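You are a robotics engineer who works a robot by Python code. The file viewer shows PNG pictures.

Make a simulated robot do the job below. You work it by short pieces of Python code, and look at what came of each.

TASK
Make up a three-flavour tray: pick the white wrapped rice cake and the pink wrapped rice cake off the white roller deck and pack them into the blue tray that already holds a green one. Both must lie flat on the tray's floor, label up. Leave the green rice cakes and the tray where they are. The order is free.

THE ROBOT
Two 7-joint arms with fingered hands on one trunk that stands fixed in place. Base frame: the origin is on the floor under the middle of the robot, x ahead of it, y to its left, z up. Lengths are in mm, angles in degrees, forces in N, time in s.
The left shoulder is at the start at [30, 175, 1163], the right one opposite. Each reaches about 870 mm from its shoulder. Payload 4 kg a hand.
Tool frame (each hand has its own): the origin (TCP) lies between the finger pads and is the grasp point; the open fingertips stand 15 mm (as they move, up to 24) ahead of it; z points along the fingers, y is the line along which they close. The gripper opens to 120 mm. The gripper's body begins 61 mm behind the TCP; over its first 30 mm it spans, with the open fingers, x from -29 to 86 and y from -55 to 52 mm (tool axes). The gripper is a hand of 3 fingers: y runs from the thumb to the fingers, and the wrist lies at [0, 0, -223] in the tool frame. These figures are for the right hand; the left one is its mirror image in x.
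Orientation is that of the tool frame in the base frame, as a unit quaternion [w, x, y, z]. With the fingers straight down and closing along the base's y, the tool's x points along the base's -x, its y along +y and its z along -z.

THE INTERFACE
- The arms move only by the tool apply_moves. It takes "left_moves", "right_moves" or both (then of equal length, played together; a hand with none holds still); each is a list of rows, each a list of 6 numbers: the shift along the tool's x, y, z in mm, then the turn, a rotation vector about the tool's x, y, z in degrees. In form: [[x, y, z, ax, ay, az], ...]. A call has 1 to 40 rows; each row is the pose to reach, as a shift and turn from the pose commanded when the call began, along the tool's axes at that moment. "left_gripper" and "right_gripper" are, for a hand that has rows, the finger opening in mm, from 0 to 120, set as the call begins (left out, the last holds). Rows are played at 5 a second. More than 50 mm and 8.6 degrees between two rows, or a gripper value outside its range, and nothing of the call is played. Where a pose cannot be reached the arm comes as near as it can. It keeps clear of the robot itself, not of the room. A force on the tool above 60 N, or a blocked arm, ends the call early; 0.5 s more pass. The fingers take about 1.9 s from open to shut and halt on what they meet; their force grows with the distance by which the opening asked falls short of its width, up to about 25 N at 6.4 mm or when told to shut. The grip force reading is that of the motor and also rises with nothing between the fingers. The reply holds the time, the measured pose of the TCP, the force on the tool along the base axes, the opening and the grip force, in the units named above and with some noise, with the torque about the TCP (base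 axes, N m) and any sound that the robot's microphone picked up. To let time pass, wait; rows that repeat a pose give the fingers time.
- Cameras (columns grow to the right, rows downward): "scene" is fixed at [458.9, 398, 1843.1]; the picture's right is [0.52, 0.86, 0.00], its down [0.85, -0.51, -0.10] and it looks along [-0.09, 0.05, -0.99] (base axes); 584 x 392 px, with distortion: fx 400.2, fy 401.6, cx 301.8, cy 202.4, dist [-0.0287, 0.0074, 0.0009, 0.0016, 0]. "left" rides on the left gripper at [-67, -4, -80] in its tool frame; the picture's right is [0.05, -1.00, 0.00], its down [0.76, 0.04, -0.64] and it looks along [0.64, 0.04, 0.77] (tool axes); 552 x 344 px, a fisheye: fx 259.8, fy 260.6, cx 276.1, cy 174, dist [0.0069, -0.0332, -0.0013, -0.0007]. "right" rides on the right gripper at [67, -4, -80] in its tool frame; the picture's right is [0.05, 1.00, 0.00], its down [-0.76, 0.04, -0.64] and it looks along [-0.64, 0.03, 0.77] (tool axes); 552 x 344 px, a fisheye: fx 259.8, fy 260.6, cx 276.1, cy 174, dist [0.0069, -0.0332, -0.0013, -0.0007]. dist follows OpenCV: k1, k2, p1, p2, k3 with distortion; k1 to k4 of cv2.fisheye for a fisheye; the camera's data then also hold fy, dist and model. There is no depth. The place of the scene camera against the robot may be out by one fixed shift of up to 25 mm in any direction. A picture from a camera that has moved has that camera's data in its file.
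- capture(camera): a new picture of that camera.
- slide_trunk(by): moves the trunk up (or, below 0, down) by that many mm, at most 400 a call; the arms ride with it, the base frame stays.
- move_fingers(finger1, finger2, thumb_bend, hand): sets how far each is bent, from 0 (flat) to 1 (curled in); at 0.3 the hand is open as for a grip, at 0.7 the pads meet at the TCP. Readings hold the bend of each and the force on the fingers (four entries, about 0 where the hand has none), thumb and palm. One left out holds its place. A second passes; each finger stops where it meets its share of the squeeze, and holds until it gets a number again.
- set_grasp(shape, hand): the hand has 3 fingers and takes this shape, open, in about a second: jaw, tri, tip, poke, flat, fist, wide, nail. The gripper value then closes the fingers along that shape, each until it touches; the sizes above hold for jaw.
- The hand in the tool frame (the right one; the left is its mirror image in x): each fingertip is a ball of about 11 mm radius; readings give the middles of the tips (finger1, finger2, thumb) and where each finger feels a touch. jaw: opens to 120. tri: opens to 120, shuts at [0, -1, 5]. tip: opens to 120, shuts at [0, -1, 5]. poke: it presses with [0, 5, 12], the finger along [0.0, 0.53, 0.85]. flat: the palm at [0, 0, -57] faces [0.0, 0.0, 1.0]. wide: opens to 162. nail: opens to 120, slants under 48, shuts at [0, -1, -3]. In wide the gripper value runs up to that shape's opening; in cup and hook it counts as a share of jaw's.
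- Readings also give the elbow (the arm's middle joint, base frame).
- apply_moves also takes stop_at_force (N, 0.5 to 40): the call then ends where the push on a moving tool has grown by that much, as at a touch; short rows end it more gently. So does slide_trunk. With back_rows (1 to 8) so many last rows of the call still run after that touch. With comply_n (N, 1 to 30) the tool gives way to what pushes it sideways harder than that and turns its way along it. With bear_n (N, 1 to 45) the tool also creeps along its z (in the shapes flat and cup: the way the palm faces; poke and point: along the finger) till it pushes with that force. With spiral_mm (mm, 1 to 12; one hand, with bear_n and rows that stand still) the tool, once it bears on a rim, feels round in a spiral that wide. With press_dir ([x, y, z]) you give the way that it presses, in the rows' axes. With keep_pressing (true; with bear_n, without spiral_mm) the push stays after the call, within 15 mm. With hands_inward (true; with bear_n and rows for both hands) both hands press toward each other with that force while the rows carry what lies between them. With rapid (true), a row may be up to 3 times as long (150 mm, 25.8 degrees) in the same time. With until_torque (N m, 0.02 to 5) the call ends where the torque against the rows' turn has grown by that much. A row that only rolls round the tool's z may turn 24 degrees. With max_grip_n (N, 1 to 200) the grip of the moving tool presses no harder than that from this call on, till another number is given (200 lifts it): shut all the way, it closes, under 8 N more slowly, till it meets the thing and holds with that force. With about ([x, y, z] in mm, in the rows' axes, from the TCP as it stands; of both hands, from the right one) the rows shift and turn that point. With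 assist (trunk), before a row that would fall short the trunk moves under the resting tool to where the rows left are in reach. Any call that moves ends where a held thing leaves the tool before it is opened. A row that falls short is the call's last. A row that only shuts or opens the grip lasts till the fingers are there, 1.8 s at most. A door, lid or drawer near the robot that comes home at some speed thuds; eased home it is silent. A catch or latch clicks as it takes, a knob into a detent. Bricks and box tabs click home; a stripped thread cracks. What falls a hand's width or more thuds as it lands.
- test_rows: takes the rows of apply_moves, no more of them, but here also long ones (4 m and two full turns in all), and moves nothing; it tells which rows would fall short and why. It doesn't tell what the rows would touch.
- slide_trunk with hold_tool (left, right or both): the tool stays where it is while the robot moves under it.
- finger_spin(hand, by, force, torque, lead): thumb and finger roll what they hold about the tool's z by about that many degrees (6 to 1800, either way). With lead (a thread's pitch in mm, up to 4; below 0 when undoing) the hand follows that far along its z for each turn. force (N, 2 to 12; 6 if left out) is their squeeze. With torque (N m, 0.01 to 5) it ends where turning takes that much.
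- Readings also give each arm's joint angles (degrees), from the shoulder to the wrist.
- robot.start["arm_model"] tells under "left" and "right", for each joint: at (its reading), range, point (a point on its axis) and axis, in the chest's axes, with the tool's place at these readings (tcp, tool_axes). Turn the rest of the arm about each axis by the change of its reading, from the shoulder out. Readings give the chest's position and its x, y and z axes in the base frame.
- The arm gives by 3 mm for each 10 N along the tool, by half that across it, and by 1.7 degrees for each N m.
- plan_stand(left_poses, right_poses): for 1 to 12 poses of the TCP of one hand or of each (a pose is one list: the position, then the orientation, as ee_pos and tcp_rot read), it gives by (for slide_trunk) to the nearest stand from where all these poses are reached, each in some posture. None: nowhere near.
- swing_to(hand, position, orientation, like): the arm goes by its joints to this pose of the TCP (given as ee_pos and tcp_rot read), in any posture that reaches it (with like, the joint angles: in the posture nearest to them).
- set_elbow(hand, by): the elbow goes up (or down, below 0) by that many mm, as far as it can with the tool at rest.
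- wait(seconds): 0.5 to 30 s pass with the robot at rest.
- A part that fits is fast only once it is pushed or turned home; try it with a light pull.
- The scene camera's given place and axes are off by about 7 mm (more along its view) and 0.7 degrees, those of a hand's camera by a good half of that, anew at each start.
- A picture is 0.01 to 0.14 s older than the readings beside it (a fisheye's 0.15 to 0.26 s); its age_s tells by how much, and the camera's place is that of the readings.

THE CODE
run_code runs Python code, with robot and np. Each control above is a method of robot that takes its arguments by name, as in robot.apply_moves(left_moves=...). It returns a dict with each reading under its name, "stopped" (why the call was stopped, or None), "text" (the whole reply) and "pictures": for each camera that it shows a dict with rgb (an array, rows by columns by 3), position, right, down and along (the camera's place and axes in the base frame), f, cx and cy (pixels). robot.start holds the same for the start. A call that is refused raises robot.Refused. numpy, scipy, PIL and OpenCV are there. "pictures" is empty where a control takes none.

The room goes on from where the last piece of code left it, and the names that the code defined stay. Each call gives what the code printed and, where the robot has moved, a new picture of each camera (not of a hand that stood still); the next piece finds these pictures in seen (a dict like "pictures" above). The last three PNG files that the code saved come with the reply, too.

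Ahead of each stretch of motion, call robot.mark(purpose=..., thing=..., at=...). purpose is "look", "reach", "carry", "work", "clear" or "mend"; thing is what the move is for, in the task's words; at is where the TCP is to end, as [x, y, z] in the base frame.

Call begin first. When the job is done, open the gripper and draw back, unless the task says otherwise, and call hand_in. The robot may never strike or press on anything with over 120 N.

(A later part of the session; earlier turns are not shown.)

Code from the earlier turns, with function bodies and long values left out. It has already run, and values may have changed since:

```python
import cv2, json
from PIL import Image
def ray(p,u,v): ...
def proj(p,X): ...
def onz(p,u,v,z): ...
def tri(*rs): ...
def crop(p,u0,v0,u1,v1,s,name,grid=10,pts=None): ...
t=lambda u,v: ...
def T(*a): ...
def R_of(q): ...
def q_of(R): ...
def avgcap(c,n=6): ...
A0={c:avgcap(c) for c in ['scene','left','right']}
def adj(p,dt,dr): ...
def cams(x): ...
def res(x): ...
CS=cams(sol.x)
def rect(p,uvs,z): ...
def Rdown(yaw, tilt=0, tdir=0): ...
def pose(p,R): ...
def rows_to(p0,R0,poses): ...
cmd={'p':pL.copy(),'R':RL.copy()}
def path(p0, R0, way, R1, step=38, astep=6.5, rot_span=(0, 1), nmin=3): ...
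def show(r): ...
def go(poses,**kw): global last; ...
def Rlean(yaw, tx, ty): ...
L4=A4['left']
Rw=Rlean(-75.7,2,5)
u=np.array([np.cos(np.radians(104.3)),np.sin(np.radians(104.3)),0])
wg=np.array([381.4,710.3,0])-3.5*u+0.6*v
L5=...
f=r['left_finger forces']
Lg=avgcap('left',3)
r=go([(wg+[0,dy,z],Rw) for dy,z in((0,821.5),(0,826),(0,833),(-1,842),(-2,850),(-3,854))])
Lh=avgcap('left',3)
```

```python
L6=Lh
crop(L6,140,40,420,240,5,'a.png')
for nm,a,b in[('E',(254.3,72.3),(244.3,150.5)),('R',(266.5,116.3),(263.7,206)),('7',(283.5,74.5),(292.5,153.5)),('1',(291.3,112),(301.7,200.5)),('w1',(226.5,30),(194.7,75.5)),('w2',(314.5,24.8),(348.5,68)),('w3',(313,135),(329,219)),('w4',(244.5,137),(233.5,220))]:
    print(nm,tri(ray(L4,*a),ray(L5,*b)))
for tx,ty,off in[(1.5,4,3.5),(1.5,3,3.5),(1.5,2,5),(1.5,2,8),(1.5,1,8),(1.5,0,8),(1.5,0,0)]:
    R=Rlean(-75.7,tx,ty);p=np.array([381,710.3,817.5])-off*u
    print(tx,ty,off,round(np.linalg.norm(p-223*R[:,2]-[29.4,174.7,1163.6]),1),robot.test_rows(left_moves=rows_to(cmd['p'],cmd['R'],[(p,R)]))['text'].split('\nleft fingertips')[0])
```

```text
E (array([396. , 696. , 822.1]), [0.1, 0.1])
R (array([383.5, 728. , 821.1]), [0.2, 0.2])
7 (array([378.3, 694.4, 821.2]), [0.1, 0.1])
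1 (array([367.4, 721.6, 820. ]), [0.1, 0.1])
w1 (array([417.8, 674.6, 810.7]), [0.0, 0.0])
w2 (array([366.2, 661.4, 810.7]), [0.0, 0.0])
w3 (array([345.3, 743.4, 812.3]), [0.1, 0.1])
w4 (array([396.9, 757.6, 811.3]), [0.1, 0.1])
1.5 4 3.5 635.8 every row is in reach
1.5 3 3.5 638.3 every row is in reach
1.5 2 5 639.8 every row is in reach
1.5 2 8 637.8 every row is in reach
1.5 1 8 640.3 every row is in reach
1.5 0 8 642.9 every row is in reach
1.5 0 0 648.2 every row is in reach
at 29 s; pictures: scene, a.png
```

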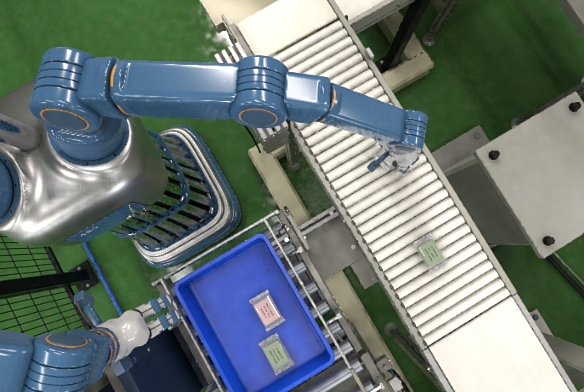

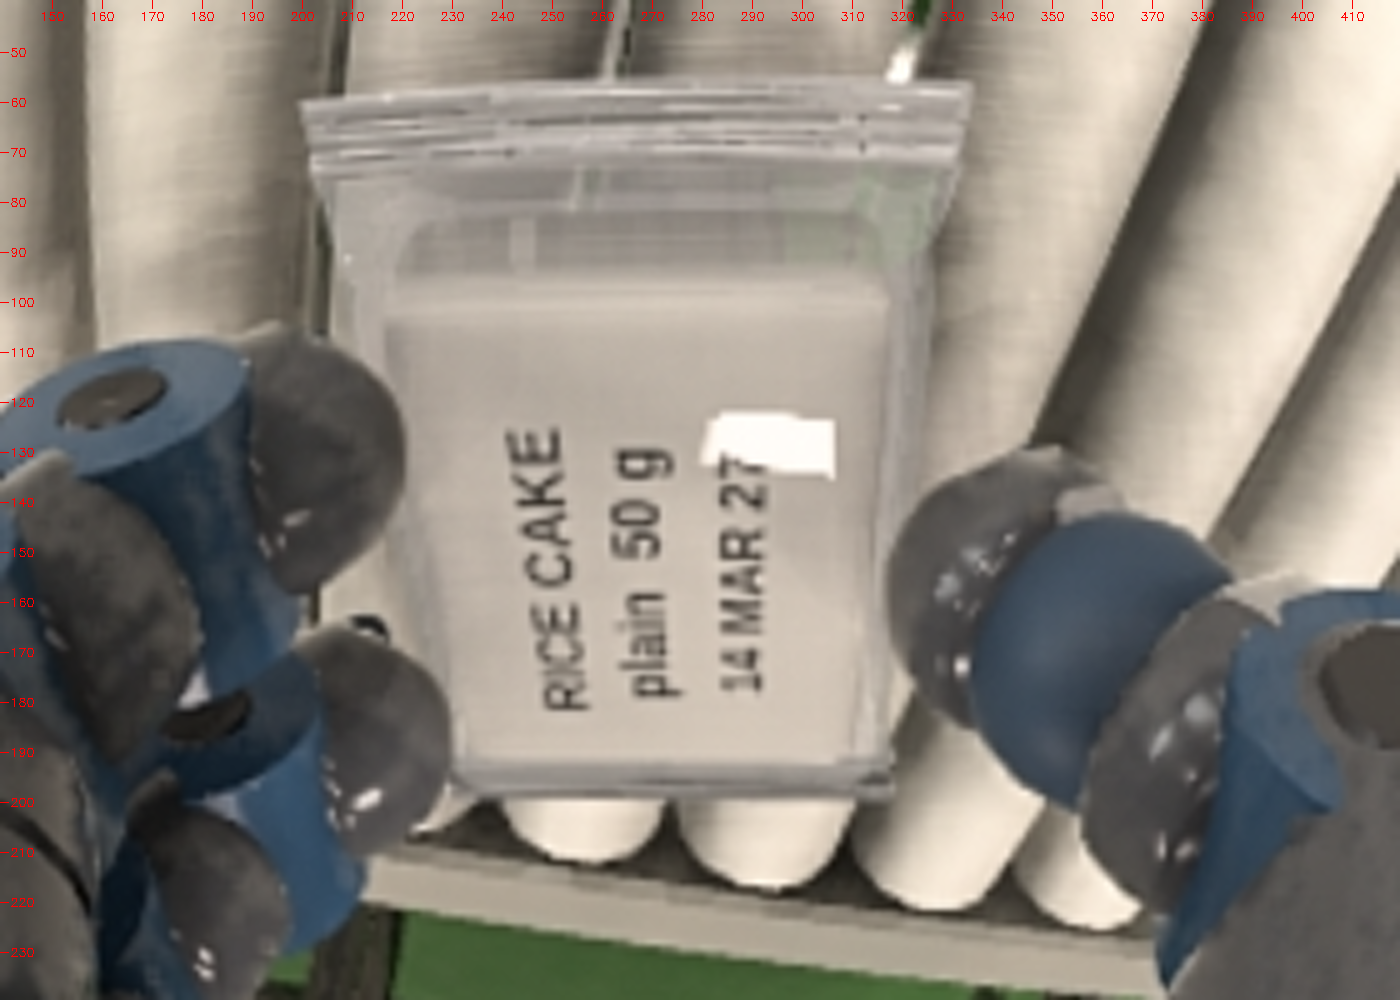

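```python
print('profile',tri(ray(CS['scene'],*t(645,165)),ray(CS['left'],*t(1090,570))))
c6=rect(L6,[(231,199),(199.5,60),(334,55.5),(318.5,199)],811);print(c6)
print([onz(L6,*uv,811) for uv in[(199.5,60),(334,55.5),(318.5,199)]])
robot.mark(purpose='mend',thing='white wrapped rice cake',at=[381,706,817])
r=go([(cmd['p'].copy(),cmd['R'])],left_gripper=68)
r=robot.slide_trunk(by=-100,hold_tool='both');show(r);print(r['text'])
```

```text
profile (array([-12.9, 439.3, 947.6]), [0.6, 0.6])
(array([382.7, 709.1, 811. ]), np.float64(86.04751746494111), np.float64(52.8247474675316), np.float64(-76.7746030252892), np.float64(-166.94744825487044))
[array([418.4, 673.2, 811. ]), array([366.7, 661.2, 811. ]), array([347.3, 745.1, 811. ])]
t 29.6 stopped None
  left_ee_pos [382.1, 705.7, 835.0]
  left_tcp_rot [-0.026, 0.614, 0.788, 0.04]
  left_contact_force [0.6, -0.8, 0.4]
  left_moment [0.03, 0.01, 0.03]
  left_grip_width 67.2
  left_gripper_force 0.0
  left_finger forces [0.0, 0.0, 0.0, 0.0, 0.1, 0.0]
  left_fingertips [[-15.0, 43.7, 5.7], [15.0, 44.1, 5.3], [-0.2, -45.7, 2.5]]
  left_joint angles [55.1, 64.4, -2.6, 39.3, -13.7, 55.4, -35.9]
  left_elbow [208.0, 456.4, 1178.5]
  chest position [-0.2, -0.2, 1163.8]
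  tips [[428.2, 702.4, 829.3], [421.2, 731.4, 832.4], [337.9, 694.6, 831.1]]
t 31.8 stopped None
  left_ee_pos [381.1, 707.7, 834.7]
  left_tcp_rot [-0.026, 0.613, 0.789, 0.04]
  left_contact_force [-0.1, 0.4, 0.0]
  left_moment [0.0, 0.0, -0.01]
  left_grip_width 68.0
  left_gripper_force 0.0
  left_finger forces [0.1, 0.0, 0.0, 0.0, 0.0, 0.0]
  left_fingertips [[-15.2, 45.5, 4.8], [15.0, 44.1, 5.3], [-0.2, -45.7, 2.5]]
  left_joint angles [53.1, 52.3, -2.5, 45.8, -14.0, 61.3, -35.6]
  left_elbow [198.0, 446.3, 1149.8]
  chest position [0.1, 0.7, 1063.7]
  tips [[429.0, 704.7, 830.0], [420.2, 733.5, 832.2], [336.9, 696.5, 830.8]]
time_s: 31.8
left_ee_pos: [381.1, 707.7, 834.7]
left_tcp_rot: [-0.026, 0.613, 0.789, 0.04]
left_contact_force: [-0.1, 0.4, 0.0]
left_moment: [0.0, 0.0, -0.01]
left_grip_width: 68.0
left_gripper_force: 0.0
left_shape: jaw
left_bend: [0.47, 0.47, 0.47]
left_finger forces: [0.1, 0.0, 0.0, 0.0, 0.0, 0.0]
left_fingertips: [[-15.2, 45.5, 4.8], [15.0, 44.1, 5.3], [-0.2, -45.7, 2.5]]
left_joint angles: [53.1, 52.3, -2.5, 45.8, -14.0, 61.3, -35.6]
left_elbow: [198.0, 446.3, 1149.8]
right_ee_pos: [444.9, 59.2, 1117.6]
right_tcp_rot: [0.0, -0.001, 1.0, -0.001]
right_contact_force: [0.6, -0.3, -0.1]
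right_moment: [0.01, -0.01, 0.01]
right_grip_width: 120.0
right_gripper_force: 0.0
right_shape: jaw
right_bend: [0.3, 0.3, 0.3]
right_finger forces: [0.0, 0.1, 0.0, 0.1, 0.0, 0.0]
right_fingertips: [[14.7, 70.2, 5.2], [-14.9, 69.6, 5.3], [0.0, -71.7, 2.5]]
right_joint angles: [-33.4, 34.9, 6.3, 75.5, -19.2, 83.2, -46.4]
right_elbow: [211.0, -144.5, 1346.1]
trunk travel left (down, up): [-125.0, 415.0]
chest position: [0.1, 0.7, 1063.7]
chest axes: [[1.0, 0.0, -0.0004], [0.0, 1.0, -0.0001], [0.0004, 0.0001, 1.0]]
at 32 s; pictures: scene, left
```

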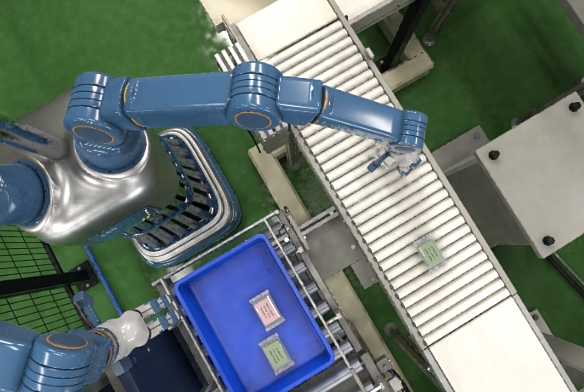

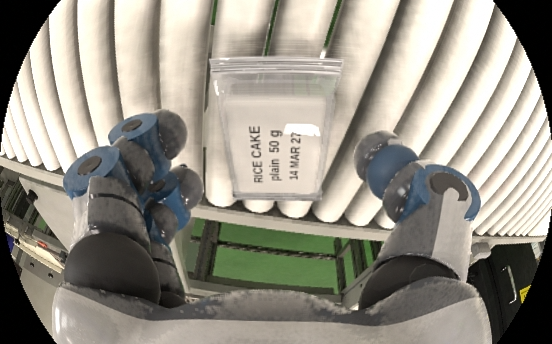

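```python
Rw=Rlean(-76.5,1.0,0.5)
u=np.array([np.cos(np.radians(103.5)),np.sin(np.radians(103.5)),0]);v=np.array([u[1],-u[0],0])
wg=np.array([382.4,709.3,0])-3*u+0.5*v
cmd['p']=np.array([381.7,706.3,835.0])
ps=path(cmd['p'],cmd['R'],[wg+[0,0,824]],Rw,step=8,astep=2.0)
ps2=[(wg+[0,0,z],Rw) for z in(821.5,819.5,818,816.5,815,813.5,812)]
tr=robot.test_rows(left_moves=rows_to(cmd['p'],cmd['R'],ps+ps2))['text'];print(wg,len(ps),tr)
if tr.startswith('every row'):
    robot.mark(purpose='mend',thing='white wrapped rice cake',at=[float(wg[0]),float(wg[1]),817])
    r=go(ps+ps2,stop_at_force=4)
    print(r.get('left_touch'))
```

```text
[383.6 706.5   0. ] 4 every row is in reach
left fingertips at the last pose, as now bent (base frame): [[431.0, 702.0, 807.0], [423.0, 731.0, 807.0], [338.0, 696.0, 808.0]]
t 34.3 stopped stopped in row 10 (left hand): the force on the tool changed by as much as was asked; the commanded pose now lies on the row's line, as far along as the tool got
  left_ee_pos [383.5, 707.1, 819.0]
  left_tcp_rot [0.002, 0.619, 0.785, 0.009]
  left_contact_force [-0.4, 0.4, 2.3]
  left_moment [-0.05, 0.05, 0.03]
  left_grip_width 68.3
  left_gripper_force 0.2
  left_finger forces [0.0, 0.0, 0.0, 0.0, 1.2, 0.0]
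  left_fingertips [[-15.2, 45.5, 4.8], [15.0, 44.1, 5.3], [-0.2, -45.7, 2.5]]
  left_joint angles [55.2, 59.5, -0.1, 33.2, -11.5, 69.8, -39.6]
  left_elbow [203.7, 459.2, 1106.6]
  chest position [-0.0, 0.6, 1063.7]
  tips [[431.4, 703.0, 814.8], [423.0, 732.0, 814.6], [339.1, 696.3, 815.7]]
[None, None, [-7.3, -51.4, 17.0]]
at 34 s; pictures: scene, left
```

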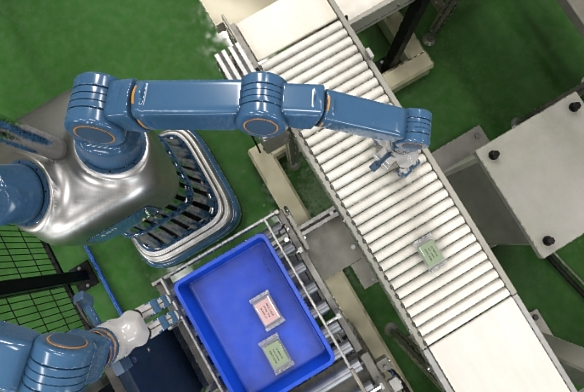

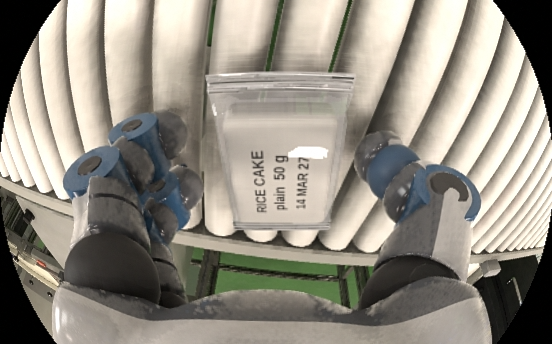

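```python
cmd['p']=wg+[0,0,818.8];cmd['R']=Rw
r=go([(wg+[0,0,818.3],Rw)]*6,left_gripper=30,max_grip_n=14)
print(r.get('left_touch'),r.get('left_mean force'))
Lg=avgcap('left',3)
```

```text
t 36.2 stopped None
  left_ee_pos [383.4, 707.0, 819.2]
  left_tcp_rot [0.002, 0.619, 0.785, 0.009]
  left_contact_force [0.2, -0.2, 1.7]
  left_moment [0.0, 0.02, 0.04]
  left_grip_width 47.1
  left_gripper_force 13.8
  left_finger forces [5.8, 6.8, 0.1, 0.0, 14.0, 0.1]
  left_fingertips [[-14.1, 33.4, 4.4], [14.7, 33.9, 4.9], [-0.4, -36.7, 2.1]]
  left_joint angles [55.2, 59.5, -0.1, 33.2, -11.5, 69.8, -39.6]
  left_elbow [205.0, 457.5, 1109.0]
  chest position [-0.0, 0.6, 1063.7]
  tips [[419.2, 701.1, 815.2], [413.0, 729.3, 815.0], [347.8, 698.1, 816.5]]
[[-14.9, 27.6, 7.4], [14.8, 27.6, 8.8], [-0.4, -29.4, 7.9]] [-0.36, -0.03, 1.6]
at 36 s; pictures: scene, left
```

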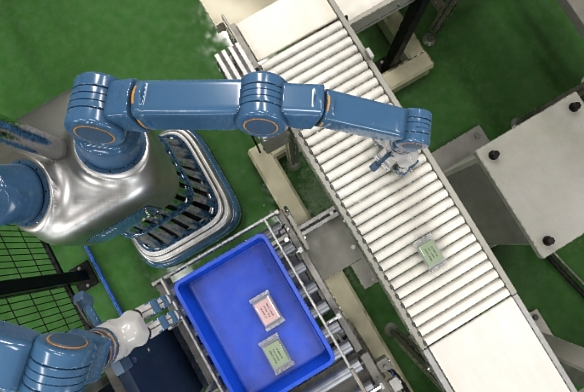

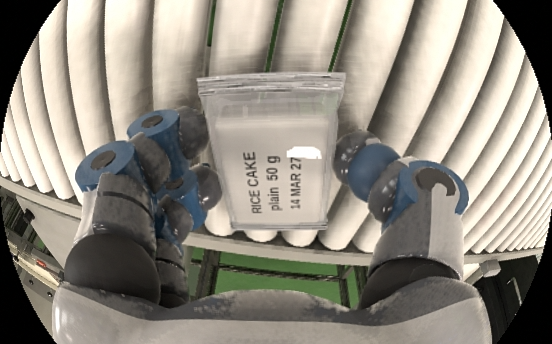

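```python
robot.mark(purpose='carry',thing='white wrapped rice cake',at=[468,235,833])
r=go([(wg+[0,dy,z],Rw) for dy,z in((0,821.5),(0,827),(-1,835),(-3,846),(-6,857),(-9,865),(-10,868))])
print(r.get('left_touch'))
Lh=avgcap('left',3)
Image.fromarray(cv2.resize(np.hstack([Lg['rgb'][30:250,150:410],Lh['rgb'][30:250,150:410]]),None,fx=3,fy=3,interpolation=cv2.INTER_CUBIC)).save('a.png')
```

```text
t 38.0 stopped None
  left_ee_pos [382.1, 695.0, 868.2]
  left_tcp_rot [0.003, 0.619, 0.785, 0.01]
  left_contact_force [1.1, -0.7, -1.6]
  left_moment [0.0, -0.01, 0.01]
  left_grip_width 47.1
  left_gripper_force 14.3
  left_finger forces [6.0, 6.7, 0.0, 0.0, 12.3, 0.0]
  left_fingertips [[-14.1, 33.4, 4.4], [14.7, 33.9, 4.9], [-0.4, -36.7, 2.1]]
  left_joint angles [53.7, 51.6, -0.4, 40.7, -11.6, 70.4, -38.4]
  left_elbow [197.2, 449.1, 1153.3]
  chest position [0.1, 0.6, 1063.7]
  tips [[417.9, 689.1, 864.3], [411.7, 717.3, 864.1], [346.5, 686.1, 865.4]]
[[-15.0, 27.7, 7.5], [14.9, 27.5, 8.0], [0.5, -27.3, 7.6]]
at 38 s; pictures: scene, left, a.png
```

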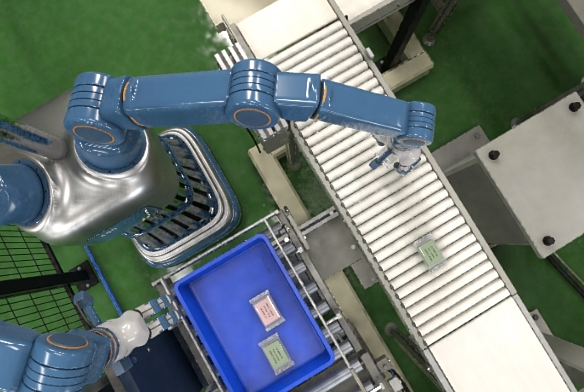

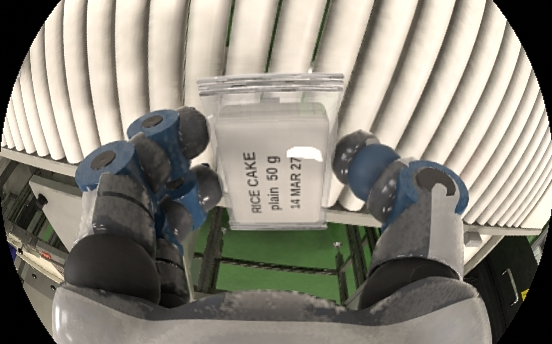

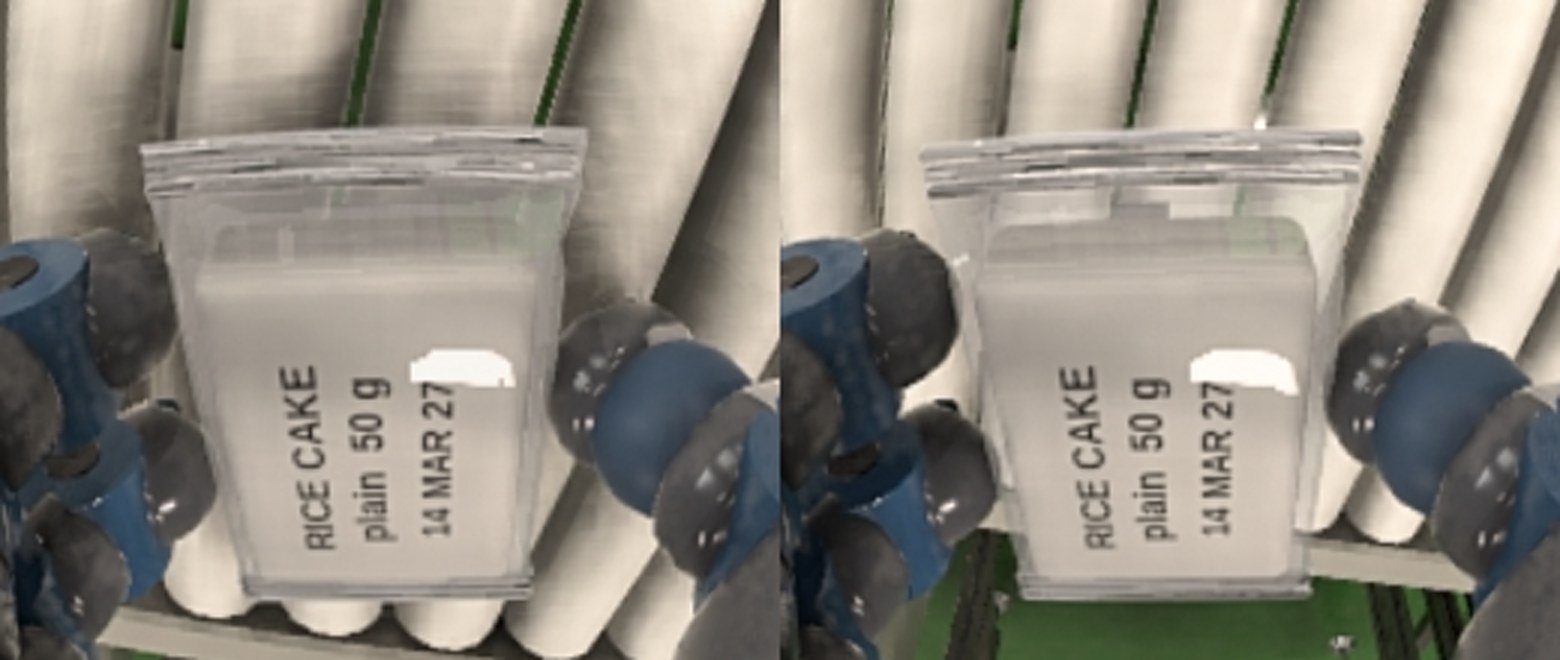

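```python
Rq=Rlean(0,1.0,0.5)
ps=path(cmd['p'],cmd['R'],[[392,645,920],[420,520,955],[452,350,955],[468,255,925],[471,234,890],[471,233,860]],Rq,step=36,astep=6,rot_span=(.03,.8))
print(len(ps),np.array([p for p,R in ps]))
tr=robot.test_rows(left_moves=rows_to(cmd['p'],cmd['R'],ps+[(np.array([471,233,828.]),Rq)]))['text'];print(tr)
if tr.startswith('every row'):
    robot.mark(purpose='carry',thing='white wrapped rice cake',at=[471,233,833])
    r=go(ps)
    A7={c:avgcap(c,4) for c in['left','right']}
    crop(A7['left'],0,0,552,344,3,'a.png',grid=20)
    crop(A7['right'],230,0,490,230,4,'b.png')
```

```text
23 [[383.8 694.9 870.3]
 [384.5 689.9 877. ]
 [385.8 681.4 888. ]
 [387.9 668.3 902.5]
 [391.3 648.8 917.9]
 [396.7 621.6 930.9]
 [403.5 592.1 942. ]
 [410.7 561.9 950.2]
 [417.7 530.8 954.6]
 [424.2 499.3 955. ]
 [430.4 467.7 955. ]
 [436.4 436.  955. ]
 [442.3 404.4 955. ]
 [448.  372.7 955. ]
 [453.6 341.  954.7]
 [459.  309.7 949.3]
 [464.1 279.7 938.9]
 [468.2 253.5 923.8]
 [470.5 238.3 904. ]
 [471.  233.7 885.2]
 [471.  233.1 871.2]
 [471.  233.  862.8]
 [471.  233.  860. ]]
every row is in reach
left fingertips at the last pose, as now bent (base frame): [[485.0, 267.0, 821.0], [455.0, 267.0, 822.0], [470.0, 197.0, 822.0]]
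t 42.9 stopped None
  left_ee_pos [470.6, 233.0, 856.7]
  left_tcp_rot [-0.004, 0.0, 1.0, 0.011]
  left_contact_force [0.7, -0.3, -0.6]
  left_moment [-0.02, 0.02, -0.02]
  left_grip_width 46.8
  left_gripper_force 14.1
  left_finger forces [5.4, 6.1, 0.0, 0.0, 11.4, 0.0]
  left_fingertips [[-14.1, 33.4, 4.4], [14.7, 33.9, 4.9], [-0.4, -36.7, 2.1]]
  left_joint angles [-5.5, 36.4, -14.8, 105.5, -20.1, 38.9, 99.4]
  left_elbow [254.8, 246.2, 1302.2]
  chest position [0.2, 0.7, 1063.7]
  tips [[484.7, 266.5, 852.9], [455.9, 267.0, 852.7], [471.0, 196.4, 853.8]]
at 43 s; pictures: scene, left, a.png, b.png
```

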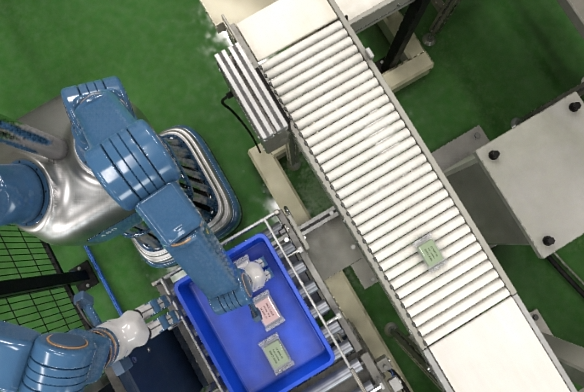

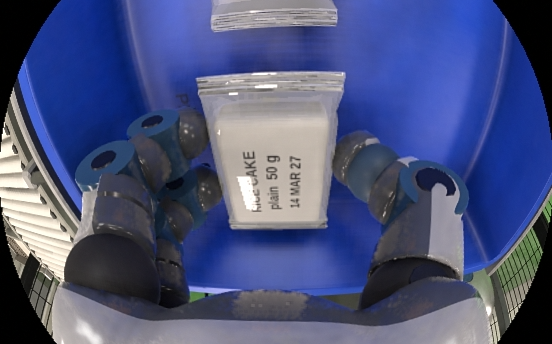

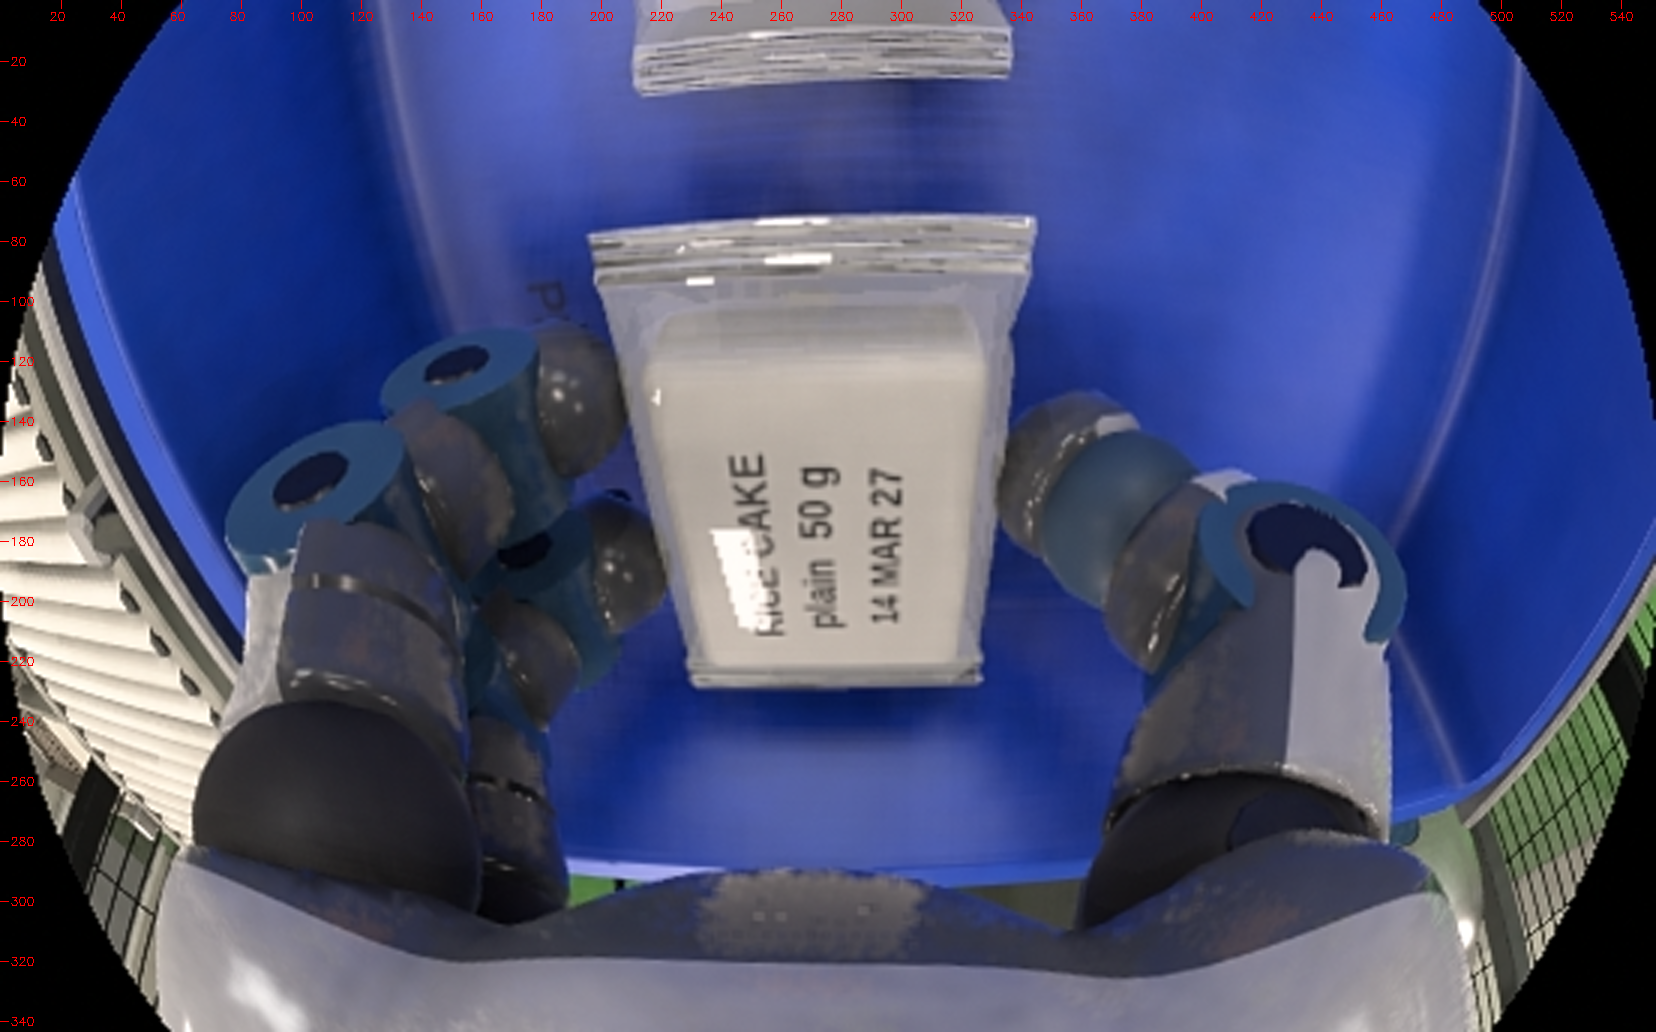

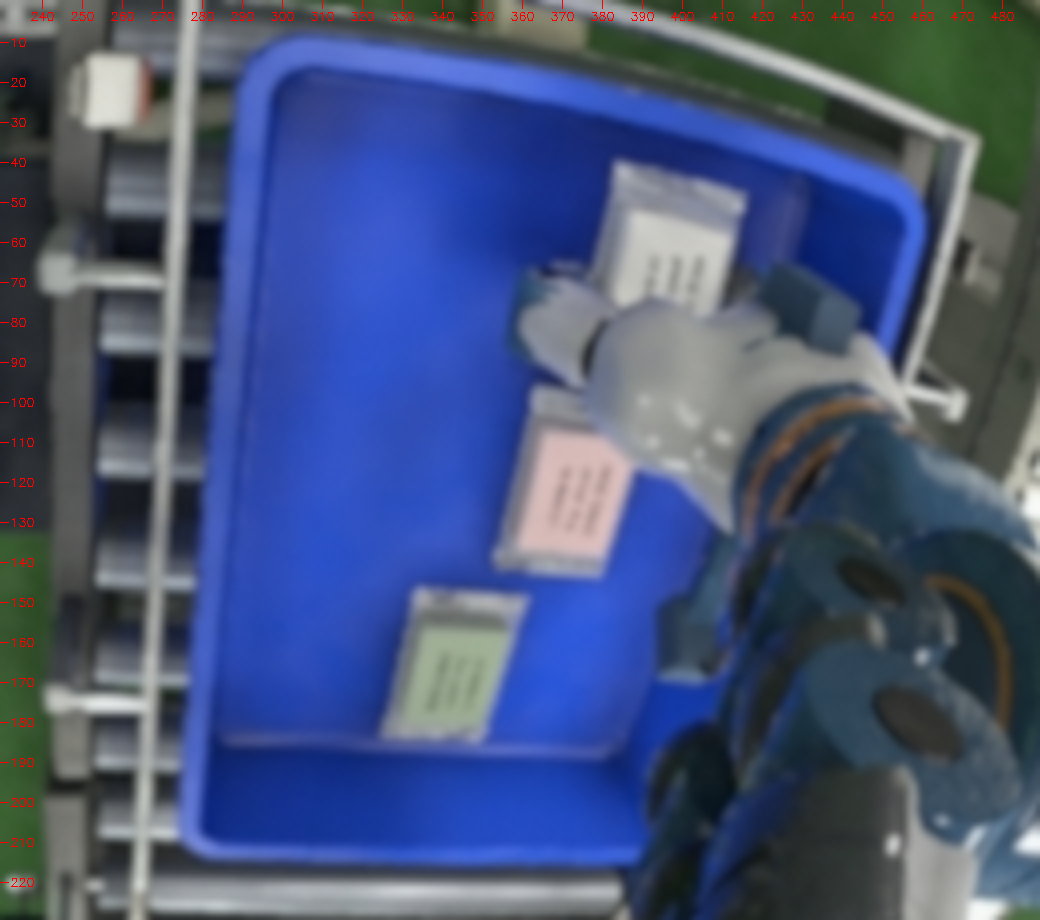

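```python
L7=A7['left']
pe=[onz(L7,*uv,824.5) for uv in[(211.5,32),(336.5,25.5)]]
zc=L7['position'][2]-Lg['position'][2]+811
W=[onz(L7,*uv,zc) for uv in[(195.5,77.5),(344.5,71),(327,227.5),(230.5,229)]]
print(pe,W,zc)
gap=min(p[0] for p in pe)-max(W[0][0],W[1][0]);near=min(W[2][0],W[3][0]);print(gap,near)
if gap>5 and near>418:
    r=go([(np.array([471,233,z]),Rq) for z in(855,847,841,838,835.5,833.5,831.5,829.5,827.5,825.5)],stop_at_force=2.5)
    print(r.get('left_touch'))
```

```text
[array([521.4, 260.5, 824.5]), array([521.4, 207.2, 824.5])] [array([509.4, 261.6, 851.2]), array([508.9, 209.1, 851.2]), array([423.7, 209.7, 851.2]), array([423.9, 263. , 851.2])] 851.1999999999999
11.987608569750932 423.6630254267978
t 45.1 stopped stopped in row 8 (left hand): the force on the tool changed by as much as was asked; the commanded pose now lies on the row's line, as far along as the tool got
  left_ee_pos [470.3, 233.2, 832.8]
  left_tcp_rot [-0.004, 0.0, 1.0, 0.011]
  left_contact_force [0.1, -0.2, 0.5]
  left_moment [-0.01, 0.02, -0.02]
  left_grip_width 46.8
  left_gripper_force 13.8
  left_finger forces [5.6, 6.3, 0.0, 0.1, 11.8, 0.0]
  left_fingertips [[-14.1, 33.4, 4.4], [14.7, 33.9, 4.9], [-0.1, -34.7, 3.5]]
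  left_joint angles [-4.8, 39.6, -15.3, 105.5, -20.1, 35.5, 99.5]
  left_elbow [269.7, 243.2, 1289.6]
  chest position [0.1, 0.6, 1063.7]
  tips [[484.4, 266.7, 829.0], [455.6, 267.2, 828.8], [470.4, 198.6, 828.5]]
[[-15.1, 27.2, 8.2], [14.9, 27.1, 7.8], [-0.2, -26.2, 7.6]]
at 45 s; pictures: scene, left
```

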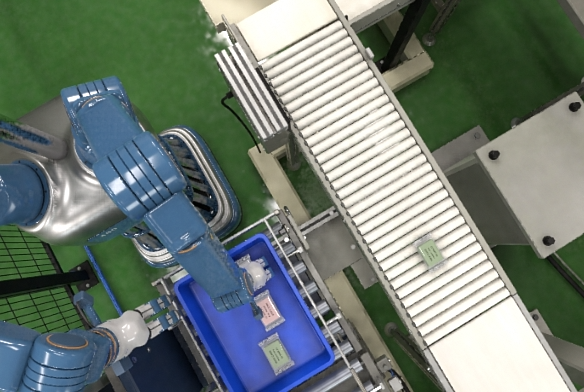

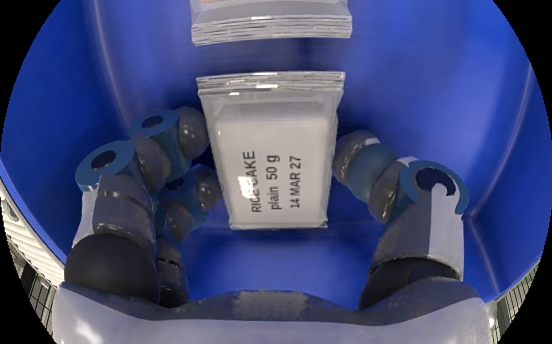

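```python
cmd['p']=np.array([471,233,832.9]);cmd['R']=Rq
ps=path(cmd['p'],cmd['R'],[[471,233,885],[465,262,945],[430,400,1010]],Rdown(0),step=42,rot_span=(.3,1))
tr=robot.test_rows(left_moves=rows_to(cmd['p'],cmd['R'],ps))['text'];print(len(ps),tr)
if tr.startswith('every row'):
    robot.mark(purpose='clear',thing='white wrapped rice cake',at=[430,400,1010])
    r=go([(cmd['p'].copy(),Rq)],left_gripper=70)
    r=go(ps)
    A8={c:avgcap(c,5) for c in['scene','right']}
    crop(A8['scene'],150,200,360,392,6,'a.png')
    crop(A8['right'],230,0,490,230,4,'b.png')
    Image.fromarray(cv2.resize(np.hstack([A0['scene']['rgb'][190:392,160:480],A8['scene']['rgb'][190:392,160:480]]),None,fx=2.5,fy=2.5,interpolation=cv2.INTER_CUBIC)).save('c.png')
```

```text
9 every row is in reach
left fingertips at the last pose, as now bent (base frame): [[444.0, 434.0, 1005.0], [414.0, 434.0, 1005.0], [429.0, 365.0, 1007.0]]
t 46.5 stopped None
  left_ee_pos [469.9, 232.9, 831.6]
  left_tcp_rot [-0.004, 0.0, 1.0, 0.011]
  left_contact_force [1.0, 0.3, 0.0]
  left_moment [-0.02, -0.01, 0.0]
  left_grip_width 69.7
  left_gripper_force 0.0
  left_finger forces [0.0, 0.0, 0.0, 0.1, 0.1, 0.0]
  left_fingertips [[-14.9, 44.8, 5.2], [15.7, 45.5, 4.9], [0.0, -47.4, 2.5]]
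  left_joint angles [-4.9, 39.6, -15.3, 105.6, -20.1, 35.4, 99.6]
  left_elbow [267.6, 243.5, 1288.4]
  chest position [0.1, 0.6, 1063.7]
  tips [[484.8, 277.8, 827.3], [454.2, 278.5, 827.8], [469.9, 185.6, 828.1]]
t 48.8 stopped None
  left_ee_pos [429.1, 399.5, 1009.0]
  left_tcp_rot [0.001, 0.002, 1.0, -0.001]
  left_contact_force [0.3, -0.4, -0.2]
  left_moment [-0.02, 0.01, -0.02]
  left_grip_width 70.2
  left_gripper_force 0.1
  left_finger forces [0.0, 0.1, 0.0, 0.1, 0.1, 0.0]
  left_fingertips [[-14.9, 44.8, 5.2], [15.7, 45.5, 4.9], [0.0, -47.4, 2.5]]
  left_joint angles [6.0, 16.8, -18.9, 94.5, -14.6, 62.1, 72.2]
  left_elbow [156.4, 303.1, 1346.3]
  chest position [-0.0, 0.6, 1063.7]
  tips [[444.2, 444.2, 1003.7], [413.6, 445.1, 1004.0], [428.9, 352.1, 1006.6]]
at 49 s; pictures: scene, left, a.png, b.png, c.png
```

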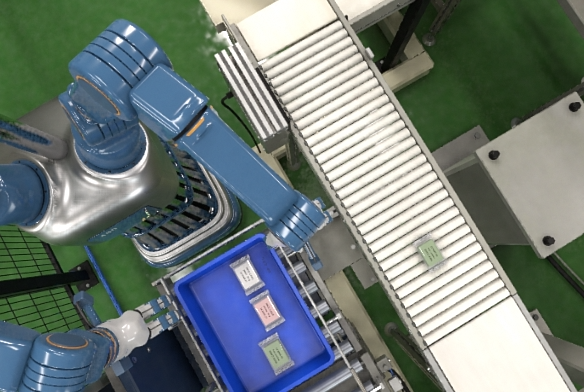

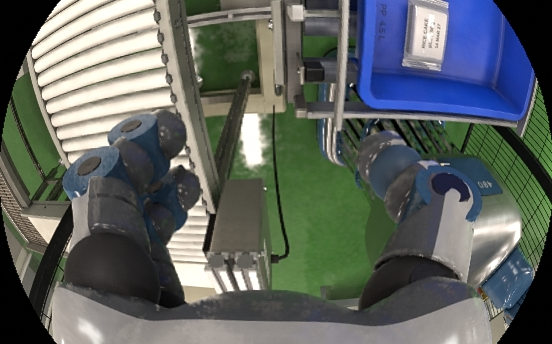

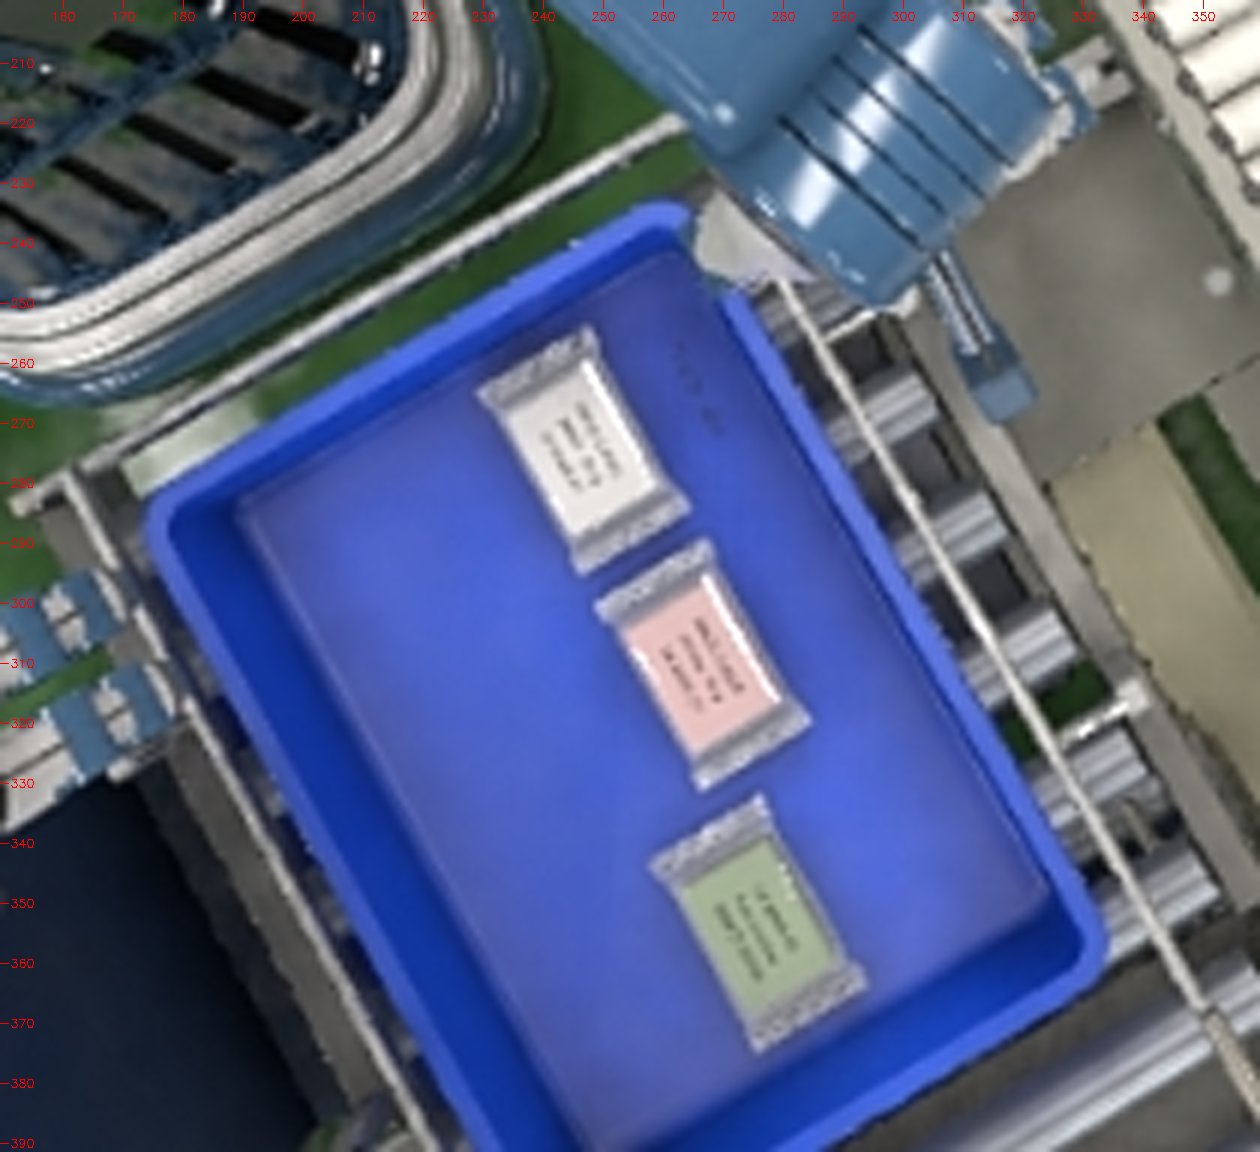

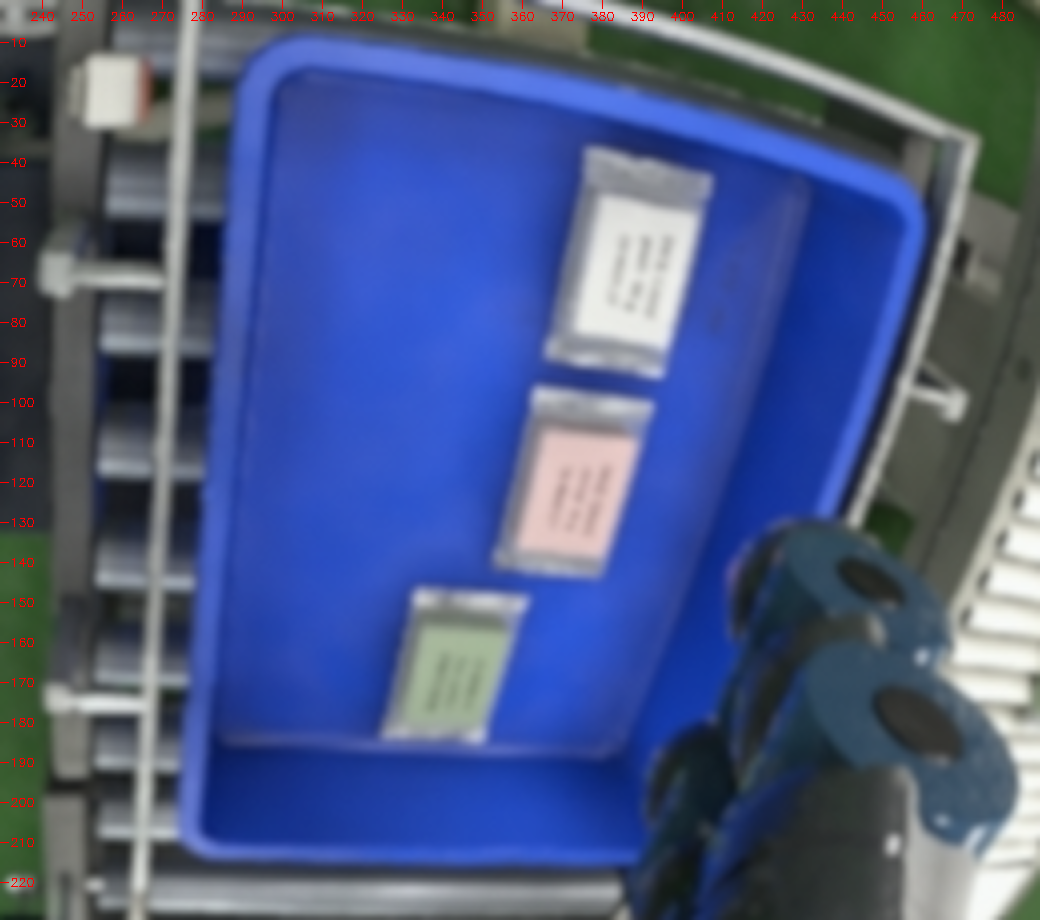

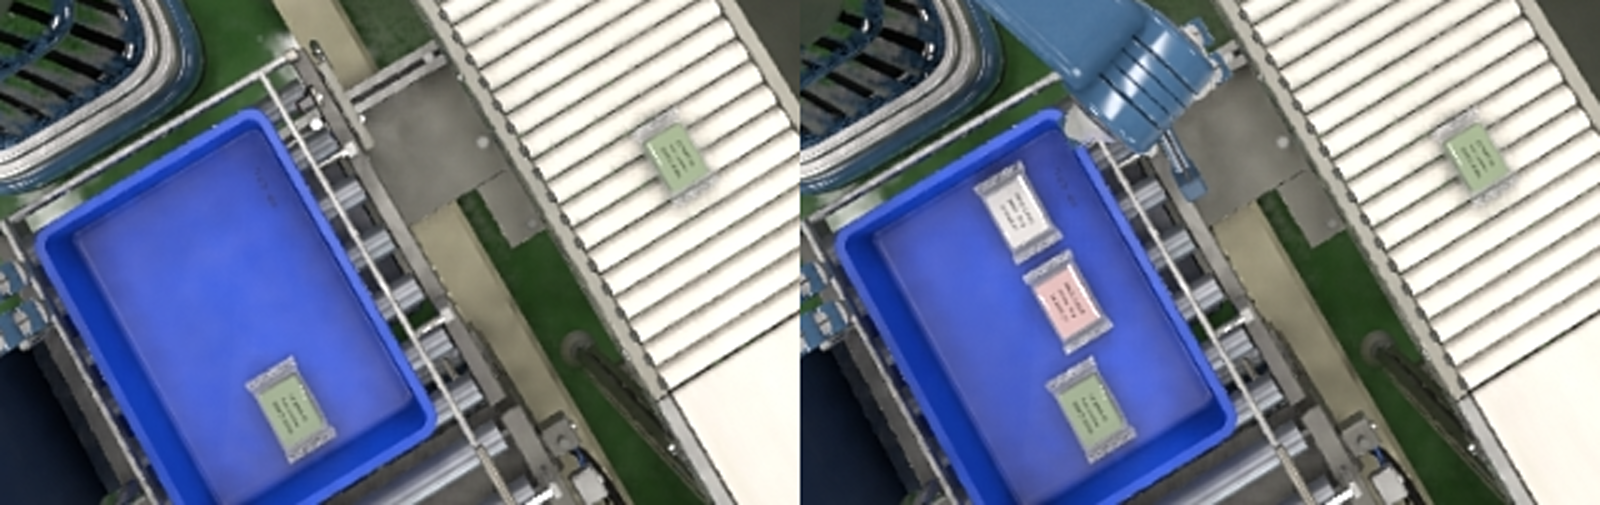

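Request:
hand_in()

```text
Handed in.
```

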